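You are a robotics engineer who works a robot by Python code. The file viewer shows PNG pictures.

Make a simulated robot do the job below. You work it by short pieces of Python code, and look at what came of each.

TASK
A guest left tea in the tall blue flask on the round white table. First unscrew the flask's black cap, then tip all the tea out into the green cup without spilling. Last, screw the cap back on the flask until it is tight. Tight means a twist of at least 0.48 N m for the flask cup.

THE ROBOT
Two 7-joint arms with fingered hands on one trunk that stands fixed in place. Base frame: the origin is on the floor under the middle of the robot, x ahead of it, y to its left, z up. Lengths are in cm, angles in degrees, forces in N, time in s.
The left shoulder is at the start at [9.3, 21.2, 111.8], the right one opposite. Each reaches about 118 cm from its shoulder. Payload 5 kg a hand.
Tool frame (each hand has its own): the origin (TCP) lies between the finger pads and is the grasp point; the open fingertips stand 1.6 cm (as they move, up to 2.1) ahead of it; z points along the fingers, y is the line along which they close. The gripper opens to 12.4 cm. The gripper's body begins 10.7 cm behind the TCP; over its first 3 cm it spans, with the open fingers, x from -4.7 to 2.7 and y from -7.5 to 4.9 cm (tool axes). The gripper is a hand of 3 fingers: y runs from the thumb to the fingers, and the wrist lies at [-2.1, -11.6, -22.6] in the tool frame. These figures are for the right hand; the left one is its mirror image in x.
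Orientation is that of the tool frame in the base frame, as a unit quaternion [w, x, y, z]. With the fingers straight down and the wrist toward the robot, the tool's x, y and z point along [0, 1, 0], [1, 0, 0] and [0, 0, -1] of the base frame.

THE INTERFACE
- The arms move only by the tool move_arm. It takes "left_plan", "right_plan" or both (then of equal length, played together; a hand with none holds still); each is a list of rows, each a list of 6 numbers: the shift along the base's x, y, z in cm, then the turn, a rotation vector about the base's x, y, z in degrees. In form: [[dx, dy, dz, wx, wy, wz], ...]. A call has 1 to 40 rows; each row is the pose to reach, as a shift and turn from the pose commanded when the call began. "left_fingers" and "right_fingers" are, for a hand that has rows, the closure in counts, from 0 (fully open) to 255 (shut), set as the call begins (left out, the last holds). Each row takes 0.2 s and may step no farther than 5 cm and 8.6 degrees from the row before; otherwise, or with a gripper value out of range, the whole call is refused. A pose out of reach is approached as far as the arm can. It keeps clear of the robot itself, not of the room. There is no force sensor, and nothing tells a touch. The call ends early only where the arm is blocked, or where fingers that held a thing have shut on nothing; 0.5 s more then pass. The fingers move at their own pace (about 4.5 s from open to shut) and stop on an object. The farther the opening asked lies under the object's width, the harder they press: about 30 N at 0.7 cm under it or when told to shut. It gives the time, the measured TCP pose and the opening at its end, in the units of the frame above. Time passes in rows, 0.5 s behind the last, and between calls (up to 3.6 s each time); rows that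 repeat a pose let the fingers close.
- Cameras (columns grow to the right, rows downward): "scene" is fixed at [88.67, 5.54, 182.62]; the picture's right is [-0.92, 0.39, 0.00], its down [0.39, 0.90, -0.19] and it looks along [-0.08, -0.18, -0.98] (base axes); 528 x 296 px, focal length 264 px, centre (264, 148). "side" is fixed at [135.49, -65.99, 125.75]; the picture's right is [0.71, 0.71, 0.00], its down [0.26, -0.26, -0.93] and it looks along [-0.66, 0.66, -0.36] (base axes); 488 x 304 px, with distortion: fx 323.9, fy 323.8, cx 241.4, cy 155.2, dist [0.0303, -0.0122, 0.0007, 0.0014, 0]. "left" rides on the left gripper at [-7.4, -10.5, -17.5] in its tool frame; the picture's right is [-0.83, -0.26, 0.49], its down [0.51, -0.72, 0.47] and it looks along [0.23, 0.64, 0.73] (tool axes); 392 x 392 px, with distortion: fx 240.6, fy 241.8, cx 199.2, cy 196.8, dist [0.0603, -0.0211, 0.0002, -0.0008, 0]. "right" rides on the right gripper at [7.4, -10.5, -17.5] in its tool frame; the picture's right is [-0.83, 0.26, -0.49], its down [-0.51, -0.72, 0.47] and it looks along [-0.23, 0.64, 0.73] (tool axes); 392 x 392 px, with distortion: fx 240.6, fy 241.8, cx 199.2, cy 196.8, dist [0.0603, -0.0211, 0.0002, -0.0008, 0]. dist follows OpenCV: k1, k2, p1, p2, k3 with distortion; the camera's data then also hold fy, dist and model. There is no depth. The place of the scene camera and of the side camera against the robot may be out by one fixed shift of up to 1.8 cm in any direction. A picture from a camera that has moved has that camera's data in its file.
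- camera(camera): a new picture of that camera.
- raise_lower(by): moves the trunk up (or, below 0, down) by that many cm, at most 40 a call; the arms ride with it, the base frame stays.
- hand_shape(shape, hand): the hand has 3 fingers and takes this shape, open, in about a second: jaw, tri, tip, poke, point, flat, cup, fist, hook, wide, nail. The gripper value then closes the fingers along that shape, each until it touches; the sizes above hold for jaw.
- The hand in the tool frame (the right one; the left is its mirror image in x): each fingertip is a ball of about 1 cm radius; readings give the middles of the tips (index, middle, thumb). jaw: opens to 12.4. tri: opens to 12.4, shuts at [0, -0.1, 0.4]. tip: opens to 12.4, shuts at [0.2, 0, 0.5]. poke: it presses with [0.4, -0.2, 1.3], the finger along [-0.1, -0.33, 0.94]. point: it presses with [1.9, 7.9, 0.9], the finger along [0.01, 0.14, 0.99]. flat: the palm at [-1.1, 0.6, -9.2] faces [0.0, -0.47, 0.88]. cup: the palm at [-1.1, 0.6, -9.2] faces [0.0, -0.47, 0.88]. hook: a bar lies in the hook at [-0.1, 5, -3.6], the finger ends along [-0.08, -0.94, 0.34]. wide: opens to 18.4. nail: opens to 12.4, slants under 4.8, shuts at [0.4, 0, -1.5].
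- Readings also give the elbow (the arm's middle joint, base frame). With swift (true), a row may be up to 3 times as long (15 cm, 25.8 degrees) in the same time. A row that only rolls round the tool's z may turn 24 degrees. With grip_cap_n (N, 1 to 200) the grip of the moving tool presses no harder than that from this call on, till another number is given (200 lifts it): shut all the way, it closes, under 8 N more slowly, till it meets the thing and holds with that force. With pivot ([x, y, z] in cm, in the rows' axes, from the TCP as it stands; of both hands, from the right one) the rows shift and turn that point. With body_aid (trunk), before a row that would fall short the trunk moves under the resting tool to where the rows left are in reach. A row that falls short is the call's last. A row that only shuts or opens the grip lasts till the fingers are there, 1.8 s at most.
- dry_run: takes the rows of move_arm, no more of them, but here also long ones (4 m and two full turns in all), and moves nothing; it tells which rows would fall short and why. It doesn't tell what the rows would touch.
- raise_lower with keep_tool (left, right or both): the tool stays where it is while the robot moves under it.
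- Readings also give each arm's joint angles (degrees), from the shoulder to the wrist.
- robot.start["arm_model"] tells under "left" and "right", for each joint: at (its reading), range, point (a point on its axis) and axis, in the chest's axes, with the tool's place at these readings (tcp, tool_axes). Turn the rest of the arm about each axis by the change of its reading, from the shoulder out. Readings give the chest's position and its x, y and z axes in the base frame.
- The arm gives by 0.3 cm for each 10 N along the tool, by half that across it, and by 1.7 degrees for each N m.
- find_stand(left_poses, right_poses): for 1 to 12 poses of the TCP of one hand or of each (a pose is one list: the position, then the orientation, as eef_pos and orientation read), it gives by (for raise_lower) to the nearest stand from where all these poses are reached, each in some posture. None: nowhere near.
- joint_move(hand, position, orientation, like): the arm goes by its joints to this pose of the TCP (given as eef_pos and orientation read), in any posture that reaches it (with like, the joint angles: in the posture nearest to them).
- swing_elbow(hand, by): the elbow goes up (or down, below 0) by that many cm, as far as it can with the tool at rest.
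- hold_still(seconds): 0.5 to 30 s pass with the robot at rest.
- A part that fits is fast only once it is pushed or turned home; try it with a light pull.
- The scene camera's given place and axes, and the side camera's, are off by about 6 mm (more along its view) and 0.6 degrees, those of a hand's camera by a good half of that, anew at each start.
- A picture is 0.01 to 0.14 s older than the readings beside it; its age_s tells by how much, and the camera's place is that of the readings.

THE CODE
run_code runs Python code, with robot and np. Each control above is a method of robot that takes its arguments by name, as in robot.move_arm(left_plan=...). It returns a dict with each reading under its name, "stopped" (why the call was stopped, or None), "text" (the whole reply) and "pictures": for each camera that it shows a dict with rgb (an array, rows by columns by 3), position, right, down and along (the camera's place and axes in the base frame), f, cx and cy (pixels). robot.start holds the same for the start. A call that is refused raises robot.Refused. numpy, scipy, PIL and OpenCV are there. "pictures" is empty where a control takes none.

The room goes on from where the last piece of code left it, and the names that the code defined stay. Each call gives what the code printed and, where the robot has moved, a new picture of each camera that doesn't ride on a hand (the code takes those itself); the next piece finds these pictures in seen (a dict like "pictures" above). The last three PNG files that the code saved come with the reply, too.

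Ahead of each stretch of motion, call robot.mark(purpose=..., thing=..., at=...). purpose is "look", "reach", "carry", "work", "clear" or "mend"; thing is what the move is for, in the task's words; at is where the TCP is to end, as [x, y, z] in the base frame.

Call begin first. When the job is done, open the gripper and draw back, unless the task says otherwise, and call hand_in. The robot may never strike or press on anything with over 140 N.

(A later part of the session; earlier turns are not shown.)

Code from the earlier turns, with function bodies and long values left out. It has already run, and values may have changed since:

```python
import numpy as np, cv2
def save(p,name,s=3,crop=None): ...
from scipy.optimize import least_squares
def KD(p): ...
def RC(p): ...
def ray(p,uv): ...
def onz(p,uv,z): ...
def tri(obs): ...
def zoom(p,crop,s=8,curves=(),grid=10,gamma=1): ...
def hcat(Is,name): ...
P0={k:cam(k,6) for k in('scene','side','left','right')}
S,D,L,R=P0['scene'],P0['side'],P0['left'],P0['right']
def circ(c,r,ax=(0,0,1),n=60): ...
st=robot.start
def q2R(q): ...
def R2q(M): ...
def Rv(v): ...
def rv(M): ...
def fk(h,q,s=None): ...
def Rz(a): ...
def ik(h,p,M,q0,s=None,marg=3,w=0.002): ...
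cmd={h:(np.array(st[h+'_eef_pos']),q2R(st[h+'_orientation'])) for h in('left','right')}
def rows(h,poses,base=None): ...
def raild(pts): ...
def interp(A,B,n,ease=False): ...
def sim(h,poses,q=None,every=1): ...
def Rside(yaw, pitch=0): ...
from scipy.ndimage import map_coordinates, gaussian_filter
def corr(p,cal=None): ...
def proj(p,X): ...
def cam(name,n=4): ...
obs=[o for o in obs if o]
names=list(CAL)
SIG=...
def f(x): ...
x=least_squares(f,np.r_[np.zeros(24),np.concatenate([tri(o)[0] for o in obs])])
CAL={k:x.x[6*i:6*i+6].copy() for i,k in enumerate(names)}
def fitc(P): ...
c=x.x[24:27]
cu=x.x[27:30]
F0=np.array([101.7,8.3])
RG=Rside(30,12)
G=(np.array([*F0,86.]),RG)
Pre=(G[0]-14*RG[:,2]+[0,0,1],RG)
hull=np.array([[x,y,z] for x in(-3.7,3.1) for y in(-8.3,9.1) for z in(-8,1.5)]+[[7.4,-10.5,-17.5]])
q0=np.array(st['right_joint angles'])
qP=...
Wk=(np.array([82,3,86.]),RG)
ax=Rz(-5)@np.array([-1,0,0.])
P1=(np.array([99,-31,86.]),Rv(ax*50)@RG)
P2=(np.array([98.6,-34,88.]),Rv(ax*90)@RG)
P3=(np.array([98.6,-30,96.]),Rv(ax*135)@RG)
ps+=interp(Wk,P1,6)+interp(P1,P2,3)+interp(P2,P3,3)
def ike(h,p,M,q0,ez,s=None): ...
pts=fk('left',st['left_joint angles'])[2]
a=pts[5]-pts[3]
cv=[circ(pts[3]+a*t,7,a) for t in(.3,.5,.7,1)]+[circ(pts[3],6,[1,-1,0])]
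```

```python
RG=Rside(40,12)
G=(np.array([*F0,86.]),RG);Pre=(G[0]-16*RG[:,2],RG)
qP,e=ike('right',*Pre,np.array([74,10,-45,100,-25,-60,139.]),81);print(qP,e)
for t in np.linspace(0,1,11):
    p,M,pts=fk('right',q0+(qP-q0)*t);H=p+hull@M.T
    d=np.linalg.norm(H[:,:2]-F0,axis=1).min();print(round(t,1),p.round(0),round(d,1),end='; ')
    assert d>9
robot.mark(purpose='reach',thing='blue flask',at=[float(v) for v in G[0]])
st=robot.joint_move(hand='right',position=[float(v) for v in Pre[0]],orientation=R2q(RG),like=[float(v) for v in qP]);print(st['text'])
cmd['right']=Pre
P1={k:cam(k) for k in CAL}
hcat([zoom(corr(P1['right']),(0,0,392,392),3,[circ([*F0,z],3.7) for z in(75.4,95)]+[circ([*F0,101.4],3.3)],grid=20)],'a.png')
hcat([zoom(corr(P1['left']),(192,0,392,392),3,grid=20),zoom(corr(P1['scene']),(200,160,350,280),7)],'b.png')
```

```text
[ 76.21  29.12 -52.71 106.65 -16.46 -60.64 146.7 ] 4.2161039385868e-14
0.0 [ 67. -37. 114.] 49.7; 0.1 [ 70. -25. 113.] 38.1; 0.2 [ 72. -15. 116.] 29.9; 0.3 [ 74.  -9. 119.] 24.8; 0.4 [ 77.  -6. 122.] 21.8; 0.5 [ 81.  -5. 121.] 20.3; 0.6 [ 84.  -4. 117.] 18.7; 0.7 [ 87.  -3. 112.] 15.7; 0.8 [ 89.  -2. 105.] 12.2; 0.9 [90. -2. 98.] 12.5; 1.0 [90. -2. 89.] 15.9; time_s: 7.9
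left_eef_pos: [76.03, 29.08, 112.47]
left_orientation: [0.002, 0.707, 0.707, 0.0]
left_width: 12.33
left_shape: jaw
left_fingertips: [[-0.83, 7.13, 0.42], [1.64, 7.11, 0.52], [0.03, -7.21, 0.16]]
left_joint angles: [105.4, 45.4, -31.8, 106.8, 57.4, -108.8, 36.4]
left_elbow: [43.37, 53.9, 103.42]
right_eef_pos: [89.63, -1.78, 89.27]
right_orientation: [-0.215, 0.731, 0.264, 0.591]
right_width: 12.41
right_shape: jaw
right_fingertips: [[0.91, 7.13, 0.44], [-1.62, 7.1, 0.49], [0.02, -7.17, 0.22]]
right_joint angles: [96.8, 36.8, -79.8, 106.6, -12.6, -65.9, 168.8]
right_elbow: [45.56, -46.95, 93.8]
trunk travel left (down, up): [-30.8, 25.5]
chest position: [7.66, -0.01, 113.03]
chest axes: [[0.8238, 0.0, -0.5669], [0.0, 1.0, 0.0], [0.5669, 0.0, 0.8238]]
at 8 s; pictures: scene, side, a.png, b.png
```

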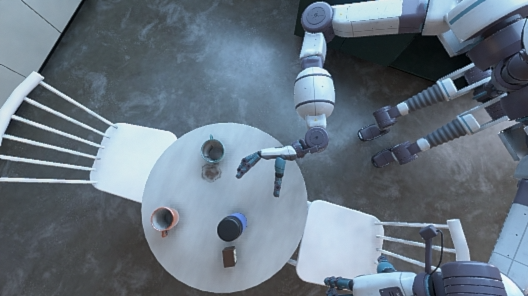

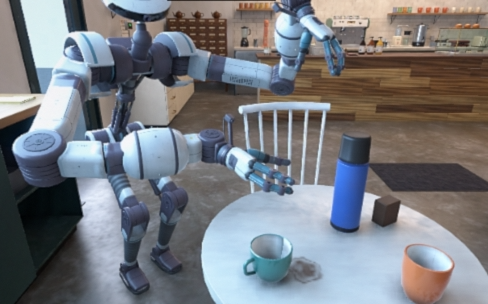

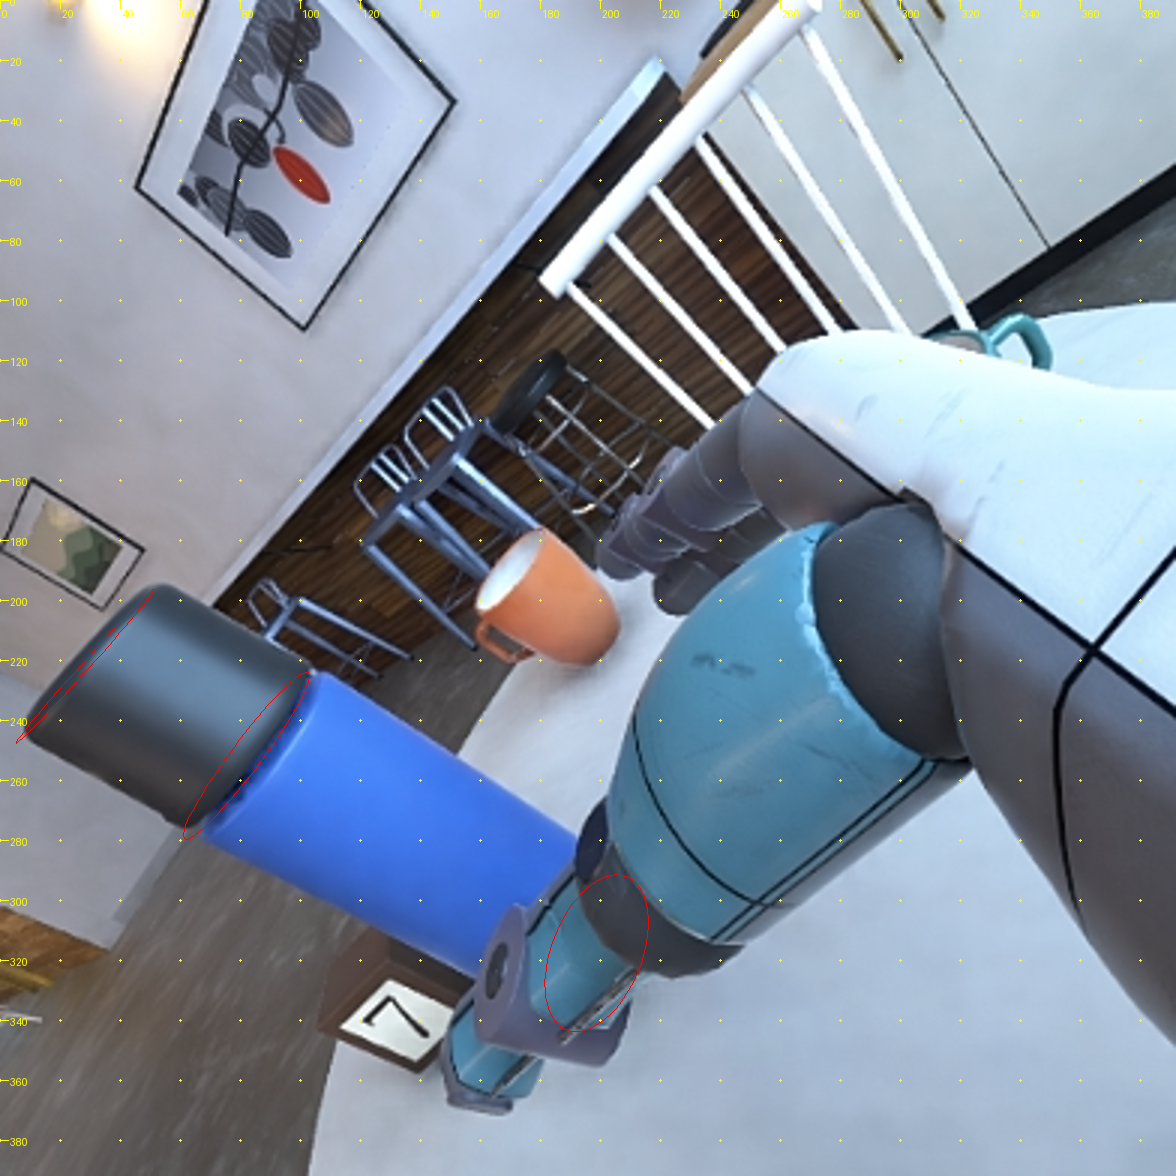

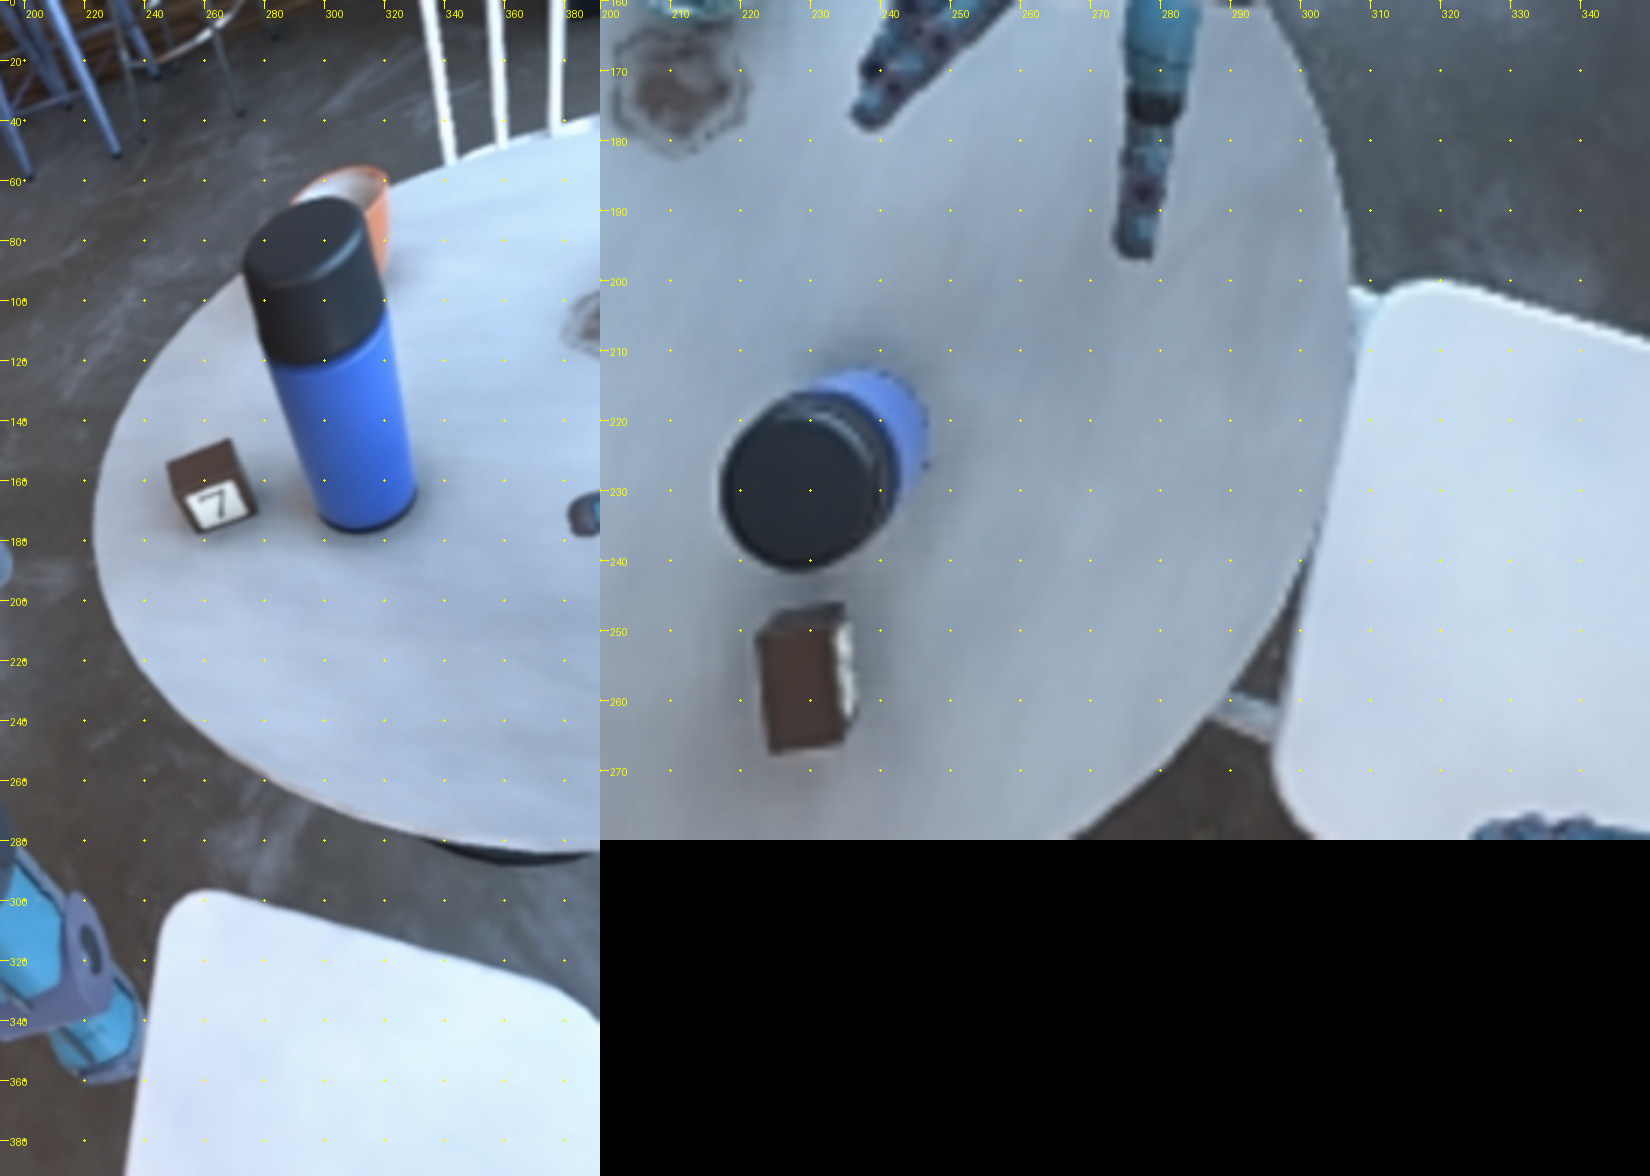

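```python
def unit(v):v=np.array(v,float);return v/np.linalg.norm(v)
def feat3d(p,o,ax,ft):
    # o: origin on the axis, ft: ('side',sgn,z0,r0,z1,r1,ts) or ('arc',z,r,angles)  angle 0 = toward the camera
    ax=unit(ax);v=p['position']-o;h=v@ax;u=v-h*ax;d=np.linalg.norm(u);u/=d;w=np.cross(ax,u)
    if ft[0]=='side':
        _,sg,z0,r0,z1,r1,ts=ft;k=(r1-r0)/(z1-z0);rh=r0+k*(h-z0);a=np.arccos(np.clip(rh/d,-1,1))*sg
        ts=np.array(ts)[:,None];return o+ax*(z0+(z1-z0)*ts)+(r0+(r1-r0)*ts)*(np.cos(a)*u+np.sin(a)*w)
    _,z,r,an=ft;an=np.radians(np.array(an))[:,None];return o+ax*z+r*(np.cos(an)*u+np.sin(an)*w)
def edges(p,X,rad=3,minc=12):
    uv=proj(p,X);t=np.gradient(uv,axis=0);t/=np.linalg.norm(t,axis=1)[:,None];n=np.c_[-t[:,1],t[:,0]]
    s=np.arange(-rad-1,rad+1.01,.1);H,W_=p['rgb'].shape[:2]
    im=gaussian_filter(p['rgb'].astype(float),(.6,.6,0));out=uv.copy();ok=np.zeros(len(uv),bool)
    Q=uv[:,None]+s[None,:,None]*n[:,None]
    V=np.stack([map_coordinates(im[...,c],[Q[...,1]-.5,Q[...,0]-.5],order=3,mode='nearest') for c in range(3)],-1)
    g=np.linalg.norm(V[:,20:]-V[:,:-20],axis=2);s2=s[10:-10]
    for i in range(len(uv)):
        j=g[i].argmax()
        if 0<j<len(s2)-1 and g[i,j]>minc and 3<uv[i,0]<W_-3 and 3<uv[i,1]<H-3: out[i]=uv[i]+s2[j]*n[i];ok[i]=True
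    return out,n,ok
def fit(par0,free,feats,extra=None,calfree=(),rads=(4,2.5,2),prior={},sig=.5):
    global CAL
    par=dict(par0);cal={k:v.copy() for k,v in CAL.items()}
    def unpack(x):
        pr=dict(par);pr.update(zip(free,x));c=dict(cal)
        for i,k in enumerate(calfree):c[k]=x[len(free)+6*i:len(free)+6*i+6]
        return pr,c
    for rad in rads:
        E=[edges(corr(p,cal),fn(corr(p,cal),par),rad) for p,fn in feats]
        def res(x,raw=False):
            pr,c=unpack(x);r=[];cc={}
            for (p,fn),(e,n,ok) in zip(feats,E):
                if id(p) not in cc:cc[id(p)]=corr(p,c)
                q=cc[id(p)];d=((proj(q,fn(q,pr))-e)*n).sum(1)[ok]
                r.append(d if raw else np.sign(d)*np.sqrt(np.log1p((d/.5)**2))*.5/sig*np.sqrt(2/max(ok.sum(),2)))
            if raw:return r
            for k in calfree:r.append(c[k]/SIG[k])
            for k,(m,s_) in prior.items():r.append([(pr[k]-m)/s_])
            if extra:r.append(extra(pr,c))
            return np.concatenate(r)
        x0=np.r_[[par[k] for k in free],np.concatenate([cal[k] for k in calfree]) if calfree else []]
        so=least_squares(res,x0,diff_step=None,x_scale=1.0);par,cal=unpack(so.x)
    sd=np.sqrt(np.diag(np.linalg.pinv(so.jac.T@so.jac)))
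    print({k:(round(float(par[k]),2),round(float(s),2)) for k,s in zip(free,sd)})
    print('res',[(p['name'][:2],len(d),round(float(np.median(d)),1) if len(d) else None) for (p,_),d in zip(feats,res(so.x,True))])
    return par,cal,E
Z=np.array([0,0,1.])
ls=np.linspace
def fo(pr):return np.array([pr['fx'],pr['fy'],pr['zt']])
def fax(pr):return Rv([pr.get('ta',0),pr.get('tb',0),0])@Z
def body(sg,a=0,b=1):return lambda p,pr:feat3d(p,fo(pr),fax(pr),('side',sg,2,pr['rb'],18,pr['rb'],ls(a,b,12)))
def caps(sg,a=.1,b=.85):return lambda p,pr:feat3d(p,fo(pr),fax(pr),('side',sg,pr['h0'],pr['rc0'],pr['h1'],pr['rc1'],ls(a,b,8)))
def capb(a=-60,b=60):return lambda p,pr:feat3d(p,fo(pr),fax(pr),('arc',pr['h0'],pr['rc0'],ls(a,b,12)))
def capt(a=110,b=250):return lambda p,pr:feat3d(p,fo(pr),fax(pr),('arc',pr['h1']-.1,pr['rc1']-.12,ls(a,b,12)))
def base(a=-60,b=60):return lambda p,pr:feat3d(p,fo(pr),fax(pr),('arc',.1,pr['rb']-.05,ls(a,b,12)))
def tab(a,b):
    an=np.radians(ls(a,b,12));return lambda p,pr:np.c_[pr['tx']+pr['tr']*np.cos(an),pr['ty']+pr['tr']*np.sin(an),np.full(12,pr['zt']-.1)]
R1=P1['right']
feats0=[(D,body(1)),(D,body(-1)),(D,caps(1)),(D,caps(-1)),(D,capb()),(D,base()),
(L,body(1)),(L,body(-1)),(L,caps(-1)),(L,caps(1)),(L,capb()),(L,capt(110,190)),(L,base()),
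(R,body(1)),(R,base(-10,60)),(R,capb(-10,60)),
(R1,body(1,.2,1)),(R1,body(-1,.2,1)),(R1,caps(1)),(R1,caps(-1)),(R1,capb()),(R1,capt(-60,60)),
(S,capt(100,260))]+[(S,tab(a,a+40)) for a in(0,45,150,195,240)]+[(D,tab(30,75)),(D,tab(125,175)),(L,tab(20,70)),(R,tab(0,25)),(R,tab(-60,-25)),(R1,tab(50,70)),(R1,tab(-90,-75))]
par=dict(fx=101.7,fy=8.2,zt=75.4,rb=3.65,h0=19.7,h1=26,rc0=3.65,rc1=3.35,tx=103.7,ty=-1.1,tr=32.8)
for j,X in enumerate(x.x[24:].reshape(-1,3)):
    for i in range(3):par[f'p{j}{i}']=X[i]
def extra0(pr,c):
    return np.concatenate([(proj(corr(p,c),[pr[f'p{j}{i}'] for i in range(3)])[0]-uv)/.6 for j,o in enumerate(obs) for p,uv in o])
par,cal,E=fit(par,list(par),feats0,extra0,calfree=names)
print(cal);CAL=cal
def tips(h,s=None):
    s=s or st;return np.array(s[h+'_eef_pos'])+np.array(s[h+'_fingertips'])@q2R(s[h+'_orientation']).T
def show(p,feats,par,crop,s,more=(),**k):return zoom(corr(p),crop,s,[fn(corr(p),par) for q,fn in feats if q is p]+list(more),**k)
T=[t[None] for t in tips('right')]
hcat([show(R1,feats0,par,(0,90,392,392),4,T,grid=20)],'a.png')
hcat([zoom(corr(P1['scene']),(225,120,330,205),8,T),zoom(corr(P1['side']),(220,135,310,205),9,T)],'b.png')
```

```text
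{'fx': (101.72, 0.29), 'fy': (7.95, 0.13), 'zt': (75.3, 0.28), 'rb': (3.69, 0.04), 'h0': (19.7, 0.14), 'h1': (26.23, 0.18), 'rc0': (3.64, 0.06), 'rc1': (3.28, 0.06), 'tx': (103.41, 0.35), 'ty': (-1.25, 0.18), 'tr': (32.69, 0.21), 'p00': (101.75, 0.31), 'p01': (7.87, 0.15), 'p02': (101.34, 0.21), 'p10': (99.58, 0.31), 'p11': (-20.57, 0.18), 'p12': (82.43, 0.28), 'p20': (109.32, 0.35), 'p21': (14.42, 0.19), 'p22': (82.19, 0.3), 'p30': (110.88, 0.36), 'p31': (19.91, 0.21), 'p32': (82.11, 0.3), 'p40': (124.48, 0.4), 'p41': (-3.99, 0.18), 'p42': (84.72, 0.27)}
res [('si', 12, -0.0), ('si', 12, -0.1), ('si', 8, -0.1), ('si', 6, 0.2), ('si', 11, -0.2), ('si', 12, 0.3), ('le', 12, 0.3), ('le', 12, -0.2), ('le', 8, 0.0), ('le', 8, 0.1), ('le', 11, 0.3), ('le', 12, 0.5), ('le', 12, 0.5), ('ri', 12, 0.0), ('ri', 12, -0.1), ('ri', 10, 0.1), ('ri', 12, -0.3), ('ri', 12, 0.4), ('ri', 8, -1.1), ('ri', 8, -0.1), ('ri', 11, -0.1), ('ri', 12, 0.4), ('sc', 12, -0.0), ('sc', 12, -0.0), ('sc', 12, -0.0), ('sc', 11, -0.0), ('sc', 12, -0.1), ('sc', 12, -0.0), ('si', 12, -0.0), ('si', 11, 0.1), ('le', 12, -0.0), ('ri', 8, 0.2), ('ri', 12, -0.1), ('ri', 6, 0.0), ('ri', 8, 0.2)]
{'scene': array([-0.41, -0.59,  1.6 ,  0.29, -0.21, -0.07]), 'side': array([ 0.28, -0.15,  0.36, -0.08,  0.09, -0.08]), 'left': array([-0.02, -0.04, -0.56,  0.  ,  0.14, -0.01]), 'right': array([-0.04,  0.22,  0.45, -0.06, -0.03, -0.13])}
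at 8 s; pictures: a.png, b.png
```

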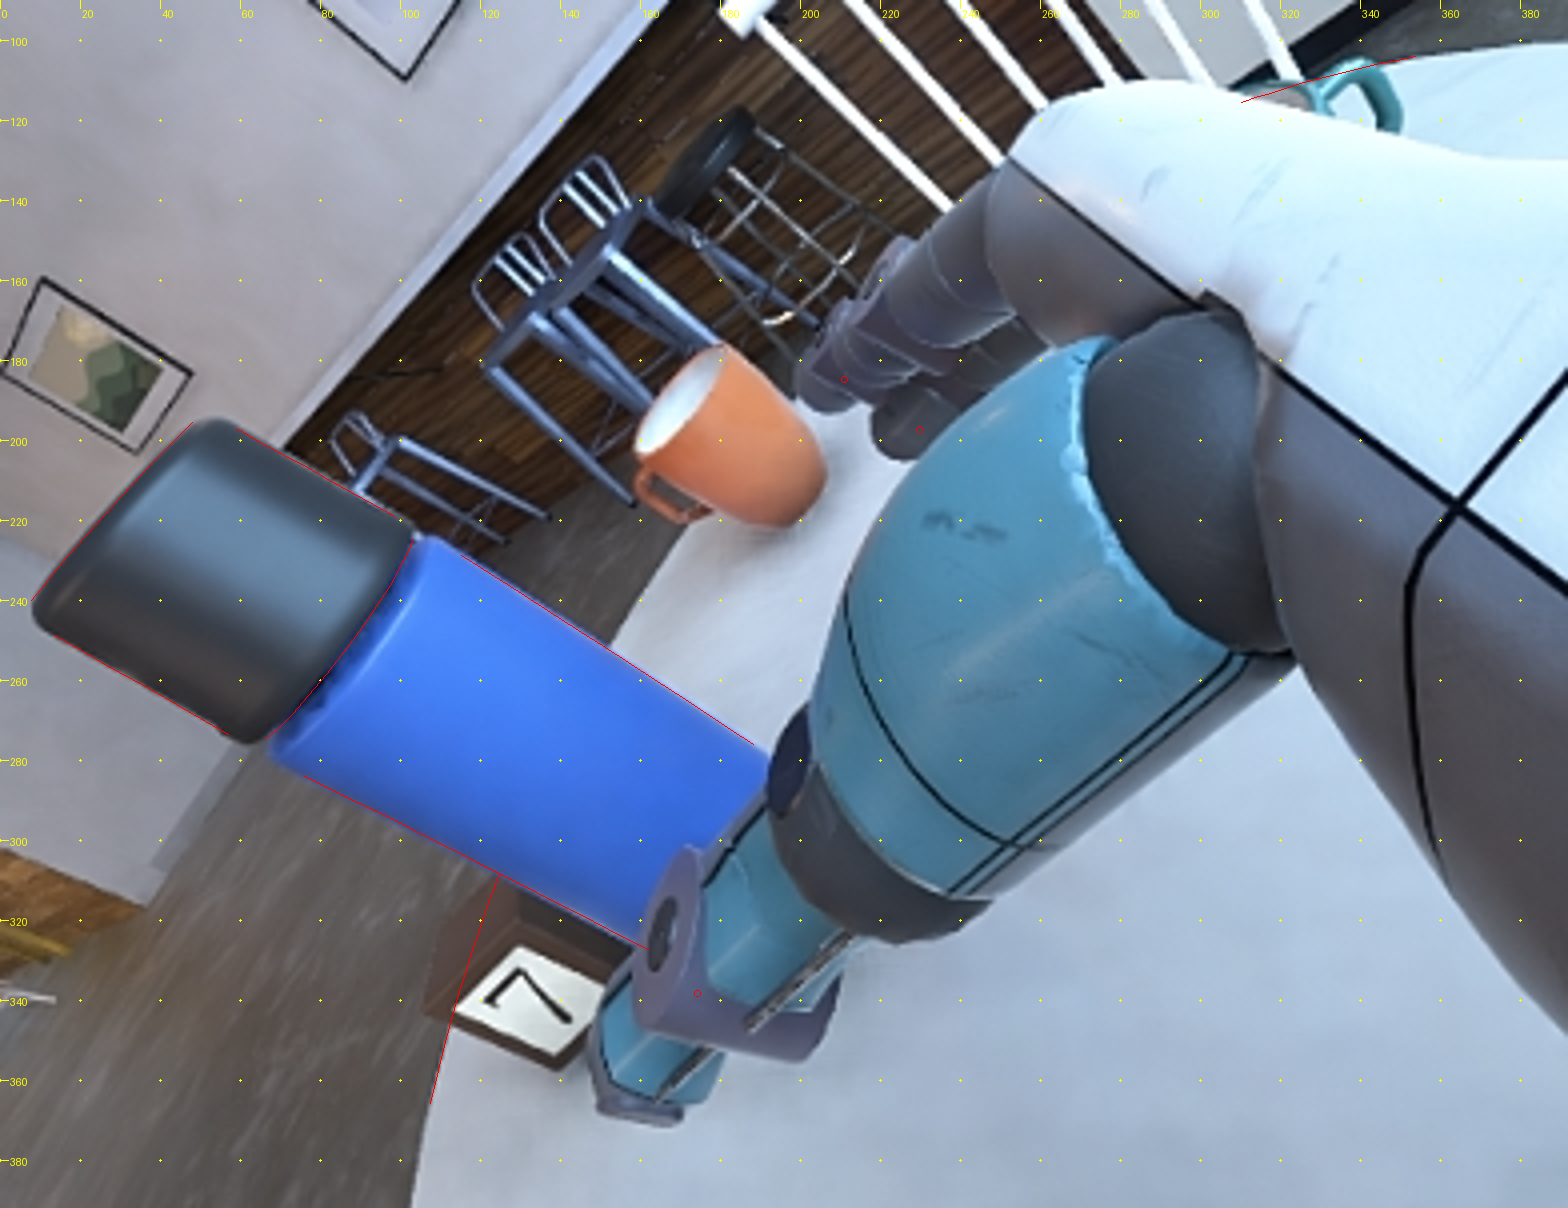

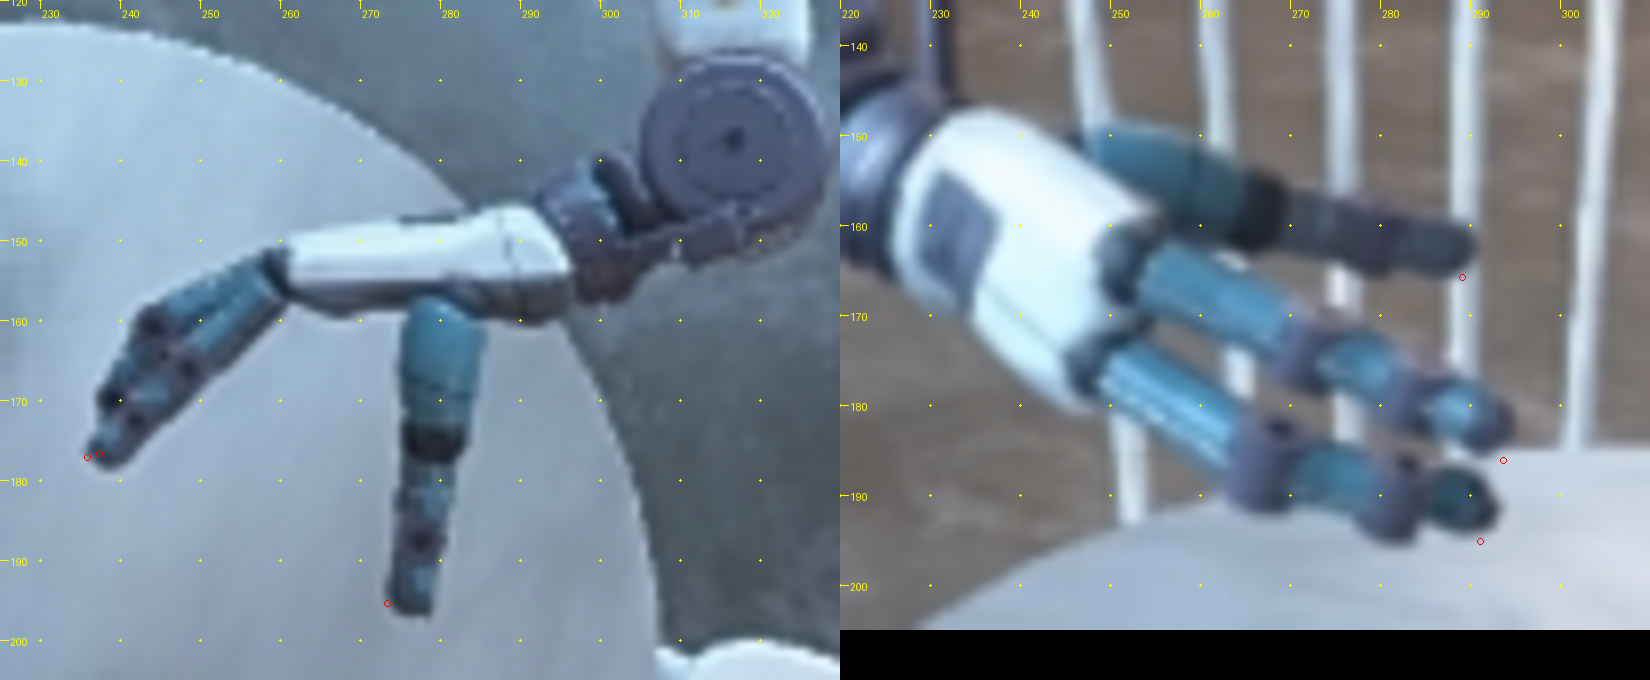

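```python
T=[t[None] for h in('left','right') for t in tips(h)]
hcat([zoom(corr(P1['scene']),(315,245,400,296),10,T,gamma=.7),zoom(corr(P1['side']),(285,35,355,90),11,T,gamma=.7)],'a.png')
hcat([zoom(corr(P1['left']),(140,140,220,220),7,T,gamma=.7),zoom(corr(P1['left']),(360,150,392,200),10,T,gamma=.7),zoom(corr(P1['right']),(180,140,260,220),7,T,gamma=.7)],'b.png')
for h in('left','right'):
    M=q2R(st[h+'_orientation']);print(M.T@(P1[h]['position']-st[h+'_eef_pos']),RC(P1[h])@M)
```

```text
[ -7.47 -10.63 -17.34] [[-0.83 -0.26  0.49]
 [ 0.51 -0.72  0.47]
 [ 0.23  0.64  0.73]]
[  7.43 -10.54 -17.49] [[-0.83  0.26 -0.49]
 [-0.51 -0.72  0.47]
 [-0.23  0.64  0.73]]
at 8 s; pictures: a.png, b.png
```

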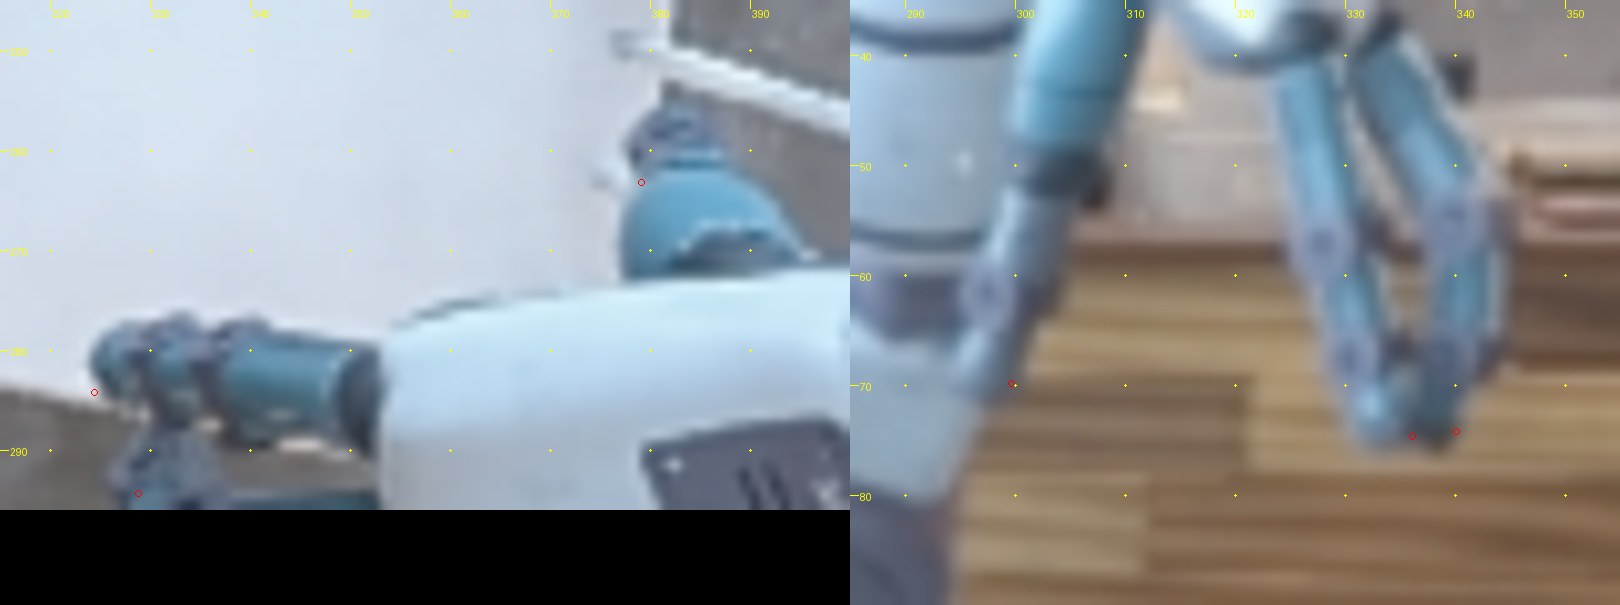

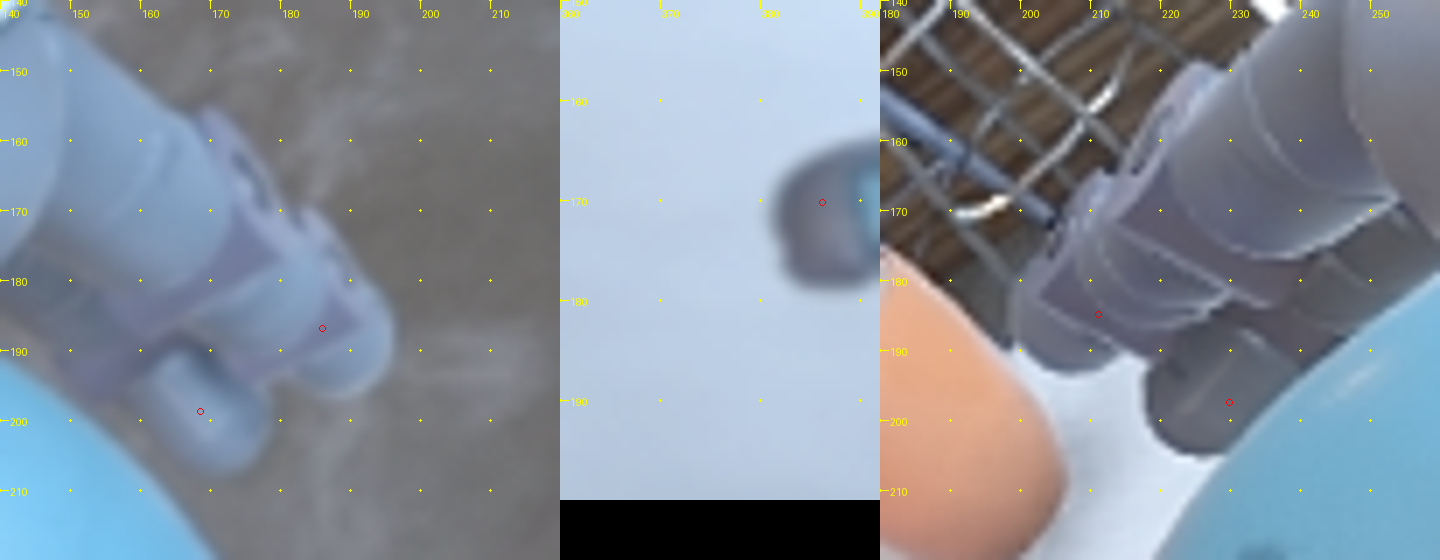

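```python
TL,TR=tips('left'),tips('right');S1,D1,L1=P1['scene'],P1['side'],P1['left']
known=[(S1,TR[0],(238,176)),(S1,TR[2],(276.3,194)),(D1,TR[2],(287,162.2)),(D1,TR[0],(291.3,181.7)),(D1,TR[1],(289.6,190.5)),
(D1,TL[0],(333,73.3)),(D1,TL[1],(337.7,73.3)),(D1,TL[2],(296.6,69)),(S1,TL[0],(327.8,280.8)),(L1,TR[2],(387.5,172)),
(L1,TL[0],(187,187.8)),(L1,TL[1],(170,199)),(R1,TR[0],(208,184.3)),(R1,TR[1],(226.5,196))]
SIG['left']=SIG['right']=[.25,.25,.35,.3,.3,.3];SIG['scene']=SIG['side']=[1,1,1.2,.5,.5,.5]
def extra1(pr,c):
    return np.r_[extra0(pr,c),np.concatenate([(proj(corr(p,c),X)[0]-uv)/(.6 if p['name'][0]=='s' else 1.2) for p,X,uv in known])]
feats0=feats0[:-2]+[(R1,tab(67,90)),(R1,tab(-100,-92))]
par,cal,E=fit(par,list(par),feats0,extra1,calfree=names,sig=.7)
print(cal);CAL=cal
print([(p['name'],(proj(corr(p),X)[0]-uv).round(1)) for p,X,uv in known])
```

```text
{'fx': (102.74, 0.1), 'fy': (7.97, 0.08), 'zt': (74.42, 0.15), 'rb': (3.77, 0.05), 'h0': (20.0, 0.14), 'h1': (26.73, 0.15), 'rc0': (3.75, 0.08), 'rc1': (3.36, 0.08), 'tx': (104.54, 0.19), 'ty': (-1.37, 0.15), 'tr': (33.14, 0.14), 'p00': (102.83, 0.13), 'p01': (7.85, 0.11), 'p02': (100.8, 0.13), 'p10': (100.53, 0.15), 'p11': (-20.99, 0.14), 'p12': (81.57, 0.17), 'p20': (110.53, 0.15), 'p21': (14.53, 0.15), 'p22': (81.33, 0.19), 'p30': (112.14, 0.16), 'p31': (20.13, 0.16), 'p32': (81.23, 0.2), 'p40': (125.83, 0.18), 'p41': (-4.27, 0.16), 'p42': (83.91, 0.18)}
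res [('si', 12, -0.1), ('si', 12, -0.4), ('si', 8, -0.0), ('si', 7, -0.2), ('si', 8, -0.2), ('si', 12, 0.1), ('le', 12, 0.1), ('le', 12, -0.4), ('le', 8, -0.5), ('le', 8, 0.1), ('le', 12, 0.3), ('le', 12, 1.1), ('le', 12, 0.6), ('ri', 12, -0.2), ('ri', 12, -0.1), ('ri', 9, -0.0), ('ri', 12, 0.2), ('ri', 11, 1.2), ('ri', 8, -0.5), ('ri', 8, 0.3), ('ri', 11, 0.5), ('ri', 12, 0.3), ('sc', 12, -0.1), ('sc', 12, 0.0), ('sc', 12, -0.0), ('sc', 12, -0.0), ('sc', 12, 0.0), ('sc', 12, 0.1), ('si', 12, 0.0), ('si', 11, 0.2), ('le', 12, -0.1), ('ri', 8, 0.4), ('ri', 12, -0.2), ('ri', 5, -0.0), ('ri', 12, 0.1)]
{'scene': array([-1.12, -0.15,  1.  ,  0.35, -0.2 ,  0.3 ]), 'side': array([ 0.09,  0.86, -1.14,  0.  ,  0.44, -0.11]), 'left': array([-0.12, -0.13, -0.38, -0.04,  0.01, -0.3 ]), 'right': array([ 0.27,  0.22,  0.8 , -0.17,  0.11, -0.04])}
[('scene', array([0.4, 0.2])), ('scene', array([-0.5,  0.1])), ('side', array([0. , 0.4])), ('side', array([0.2, 0.3])), ('side', array([-0.6,  0.3])), ('side', array([0.2, 0.1])), ('side', array([-0.6, -0.3])), ('side', array([ 0.8, -0.3])), ('scene', array([-0.2,  0.3])), ('left', array([ 1.4, -0.5])), ('left', array([ 0.5, -0.4])), ('left', array([-0.1,  0.3])), ('right', array([-0.3, -0.1])), ('right', array([0.3, 1. ]))]
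at 8 s; pictures: none, as the robot has not moved
```

```python
def go(left=None,right=None,lf=None,rf=None,check=True,**kw):
    global st
    a={}
    if left:a['left_plan']=rows('left',left)
    if right:a['right_plan']=rows('right',right)
    if check:
        d=robot.dry_run(**a)
        if 'fall short' in d['text']:print(d['text']);raise RuntimeError('short')
    if lf is not None:a['left_fingers']=lf
    if rf is not None:a['right_fingers']=rf
    st=robot.move_arm(**a,**kw)
    if left:cmd['left']=left[-1]
    if right:cmd['right']=right[-1]
    rep()
def meas(h,s=None):
    s=s or st;return np.array(s[h+'_eef_pos']),q2R(s[h+'_orientation'])
def rep():
    print('t',st['time_s'],'stopped',st['stopped'])
    if st['stopped']:print(st['text'])
    for h in('left','right'):
        p,M=meas(h);print(h,p,'dp',(p-cmd[h][0]).round(2),'dr',rv(M@cmd[h][1].T).round(2),'w',st[h+'_width'],'q',np.round(st[h+'_joint angles']),'elb',np.round(st[h+'_elbow']),'\n    tips',st[h+'_fingertips'])
F0=np.array([102.6,8.0]);ZT=74.5
G=(np.array([*F0,85.5])+0.7*RG[:,2],RG)
robot.mark(purpose='reach',thing='blue flask',at=[float(v) for v in G[0]])
go(right=interp(cmd['right'],G,10,True),rf=45)
P2={k:cam(k) for k in CAL};st2=st
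T=[t[None] for t in tips('right')]
cv=[circ([*F0,ZT+z],3.72) for z in(0,11,20)]+[circ([*F0,ZT+26.5],3.3)]
hcat([zoom(corr(P2['right']),(0,0,392,392),3,cv+T,grid=20)],'a.png')
hcat([zoom(corr(P2['left']),(252,50,392,250),4,cv+T,grid=20),zoom(corr(P2['scene']),(200,190,280,270),7,cv+T),zoom(corr(P2['side']),(300,125,400,240),6,cv+T)],'b.png')
```

```text
t 10.4 stopped None
left [ 76.02  29.08 112.44] dp [0. 0. 0.] dr [0. 0. 0.] w 12.33 q [ 106.   45.  -32.  107.   57. -109.   36.] elb [ 43.  54. 103.] 
    tips [[-0.83, 7.13, 0.42], [1.64, 7.11, 0.52], [0.03, -7.21, 0.16]]
right [103.2    8.41  85.37] dp [ 0.08 -0.03  0.02] dr [-0.08  0.33 -0.08] w 10.16 q [ 85.  12. -55.  76. -22. -49. 150.] elb [ 47. -28.  83.] 
    tips [[0.79, 6.1, 0.52], [-1.47, 5.99, 0.55], [-0.04, -6.23, 0.43]]
at 10 s; pictures: scene, side, a.png, b.png
```

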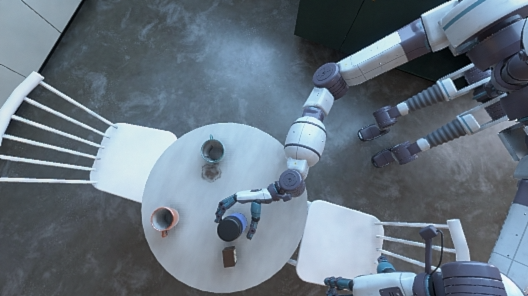

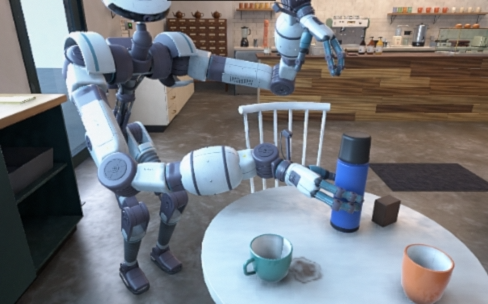

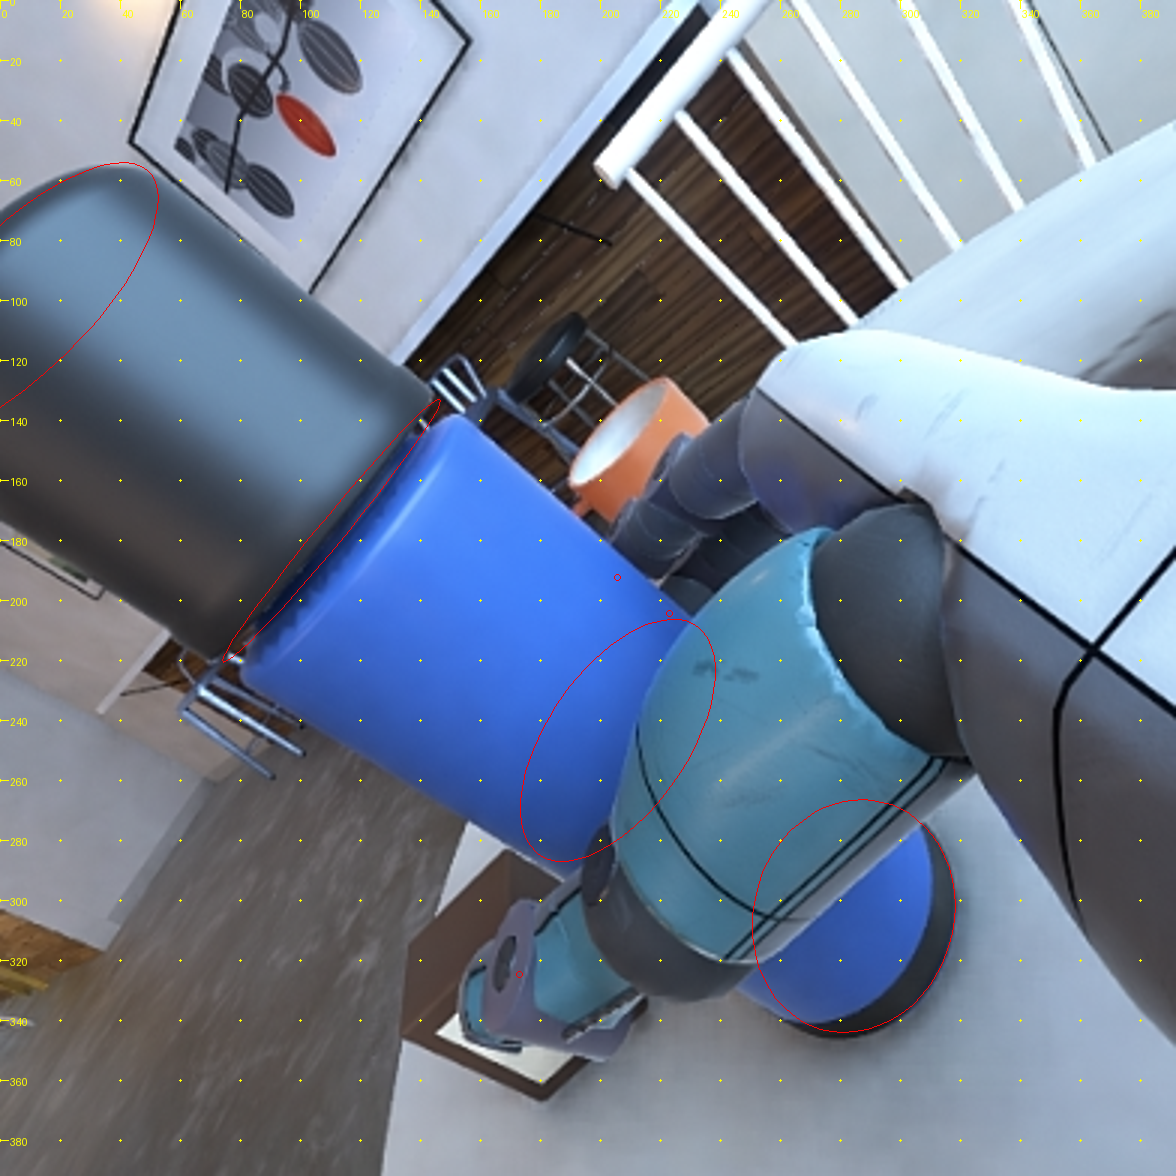

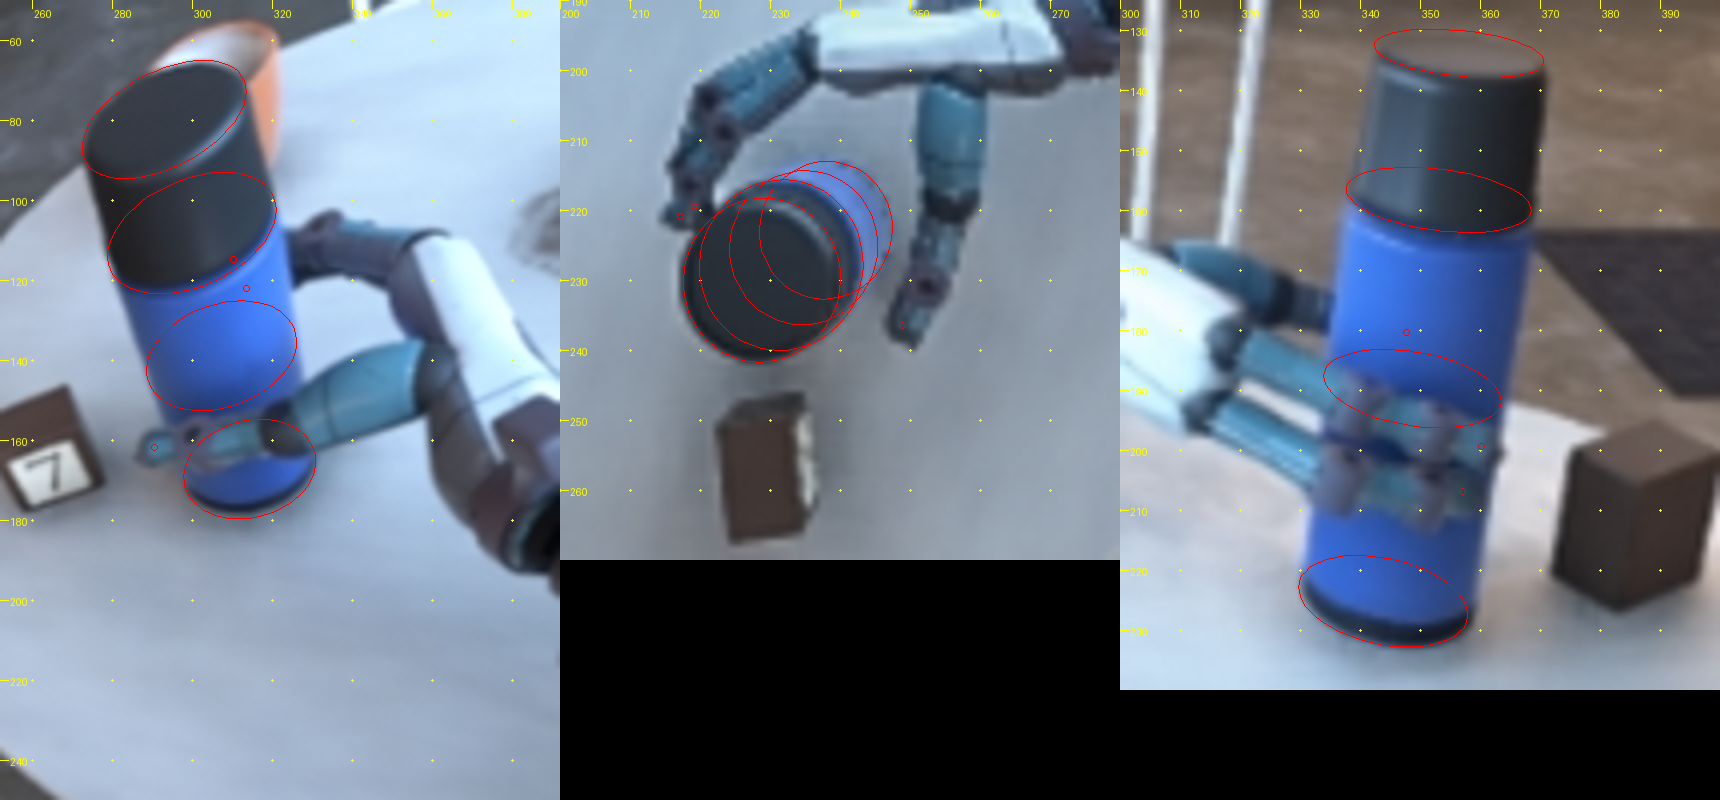

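```python
R2=P2['right'];TR2=tips('right',st2)
known+=[(P2['scene'],TR2[2],(249.3,236.7)),(P2['scene'],TR2[0],(217.3,220.5)),(P2['left'],TR2[2],(290.5,162)),(P2['side'],TR2[0],(360.3,199.5))]
feats1=feats0+[(R2,body(1,.6,1)),(R2,body(-1,.6,1)),(R2,caps(1)),(R2,caps(-1,.1,.6)),(R2,capb()),(R2,capt(20,70)),(R2,base())]
par,cal,E=fit(par,list(par),feats1,extra1,calfree=names,sig=.7)
print(cal);CAL=cal
print('flask in tool',RG.T@(np.array([par['fx'],par['fy'],85.5])-G[0]))
def camtool(p,h,pose):
    return pose[1].T@(p['position']-pose[0]),RC(p)@pose[1]
np.set_printoptions(precision=3)
for p,pose in[(R,meas('right',robot.start)),(R1,Pre),(R2,G),(R2,meas('right',st2))]:
    a,b=camtool(p,'right',pose);print(a,rv(b@camtool(R,'right',meas('right',robot.start))[1].T))
np.set_printoptions(precision=2)
```

```text
{'fx': (102.69, 0.09), 'fy': (8.01, 0.07), 'zt': (74.4, 0.12), 'rb': (3.86, 0.03), 'h0': (19.99, 0.11), 'h1': (26.75, 0.12), 'rc0': (3.78, 0.04), 'rc1': (3.35, 0.06), 'tx': (104.52, 0.17), 'ty': (-1.33, 0.13), 'tr': (33.12, 0.12), 'p00': (102.82, 0.13), 'p01': (7.84, 0.11), 'p02': (100.8, 0.13), 'p10': (100.5, 0.14), 'p11': (-20.98, 0.13), 'p12': (81.53, 0.16), 'p20': (110.53, 0.14), 'p21': (14.51, 0.14), 'p22': (81.32, 0.18), 'p30': (112.14, 0.14), 'p31': (20.11, 0.15), 'p32': (81.22, 0.19), 'p40': (125.82, 0.15), 'p41': (-4.25, 0.15), 'p42': (83.86, 0.17)}
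res [('si', 12, 0.1), ('si', 12, -0.8), ('si', 8, -0.1), ('si', 7, -0.3), ('si', 8, -0.1), ('si', 12, 0.2), ('le', 12, 0.4), ('le', 12, -1.1), ('le', 8, -0.7), ('le', 8, -0.1), ('le', 12, 0.6), ('le', 12, 0.6), ('le', 12, 1.2), ('ri', 12, -0.0), ('ri', 12, -0.0), ('ri', 9, -0.2), ('ri', 12, 0.6), ('ri', 12, -0.3), ('ri', 8, -1.0), ('ri', 8, -0.7), ('ri', 9, 0.5), ('ri', 12, 0.0), ('sc', 12, -0.2), ('sc', 12, 0.0), ('sc', 11, 0.1), ('sc', 12, -0.0), ('sc', 12, 0.0), ('sc', 12, 0.1), ('si', 12, -0.0), ('si', 11, 0.2), ('le', 12, 0.0), ('ri', 8, 0.7), ('ri', 12, 0.0), ('ri', 5, -0.1), ('ri', 12, 0.0), ('ri', 12, -0.0), ('ri', 12, 0.5), ('ri', 7, -0.3), ('ri', 7, 0.1), ('ri', 8, -0.1), ('ri', 11, 0.4), ('ri', 12, -0.2)]
{'scene': array([-1.13, -0.16,  1.06,  0.33, -0.2 ,  0.31]), 'side': array([ 0.04,  0.88, -1.14,  0.01,  0.46, -0.11]), 'left': array([-0.13, -0.13, -0.38, -0.03,  0.04, -0.31]), 'right': array([ 0.34,  0.19,  0.87, -0.24,  0.01, -0.04])}
flask in tool [ 0.02  0.05 -0.63]
[  7.26 -10.69 -17.57] [ 0. -0.  0.]
[  7.402 -10.596 -17.522] [ 0.127 -0.26  -0.115]
[  7.548 -10.608 -17.52 ] [ 0.051 -0.322 -0.045]
[  7.402 -10.687 -17.602] [-0.071 -0.005 -0.111]
at 10 s; pictures: none, as the robot has not moved
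```

```python
go(right=[G],rf=255)
P3={k:cam(k) for k in CAL};st3=st
F0=np.array([par['fx'],par['fy']]);ZT=74.4
T=[t[None] for t in tips('right')]
cv=[circ([*F0,ZT+z],3.8) for z in(0,11,20)]+[circ([*F0,ZT+26.6],3.3)]
hcat([zoom(corr(P3['right']),(0,0,392,392),3,cv+T,grid=20)],'a.png')
hcat([zoom(corr(P3['left']),(252,50,392,250),4,cv+T,grid=20),zoom(corr(P3['scene']),(200,190,280,270),7,cv+T),zoom(corr(P3['side']),(300,125,400,240),6,cv+T)],'b.png')
```

```text
t 12.9 stopped None
left [ 76.03  29.07 112.43] dp [ 0.01 -0.01 -0.01] dr [0. 0. 0.] w 12.33 q [ 106.   45.  -32.  107.   57. -109.   36.] elb [ 43.  54. 103.] 
    tips [[-0.83, 7.13, 0.42], [1.64, 7.11, 0.52], [0.03, -7.21, 0.16]]
right [103.21   8.39  85.36] dp [ 0.09 -0.05  0.01] dr [-0.13  0.21 -0.17] w 6.31 q [ 85.  12. -55.  76. -22. -49. 150.] elb [ 47. -28.  83.] 
    tips [[0.79, 4.28, 0.45], [-1.65, 4.36, 0.56], [0.02, -4.32, 0.45]]
at 13 s; pictures: scene, side, a.png, b.png
```

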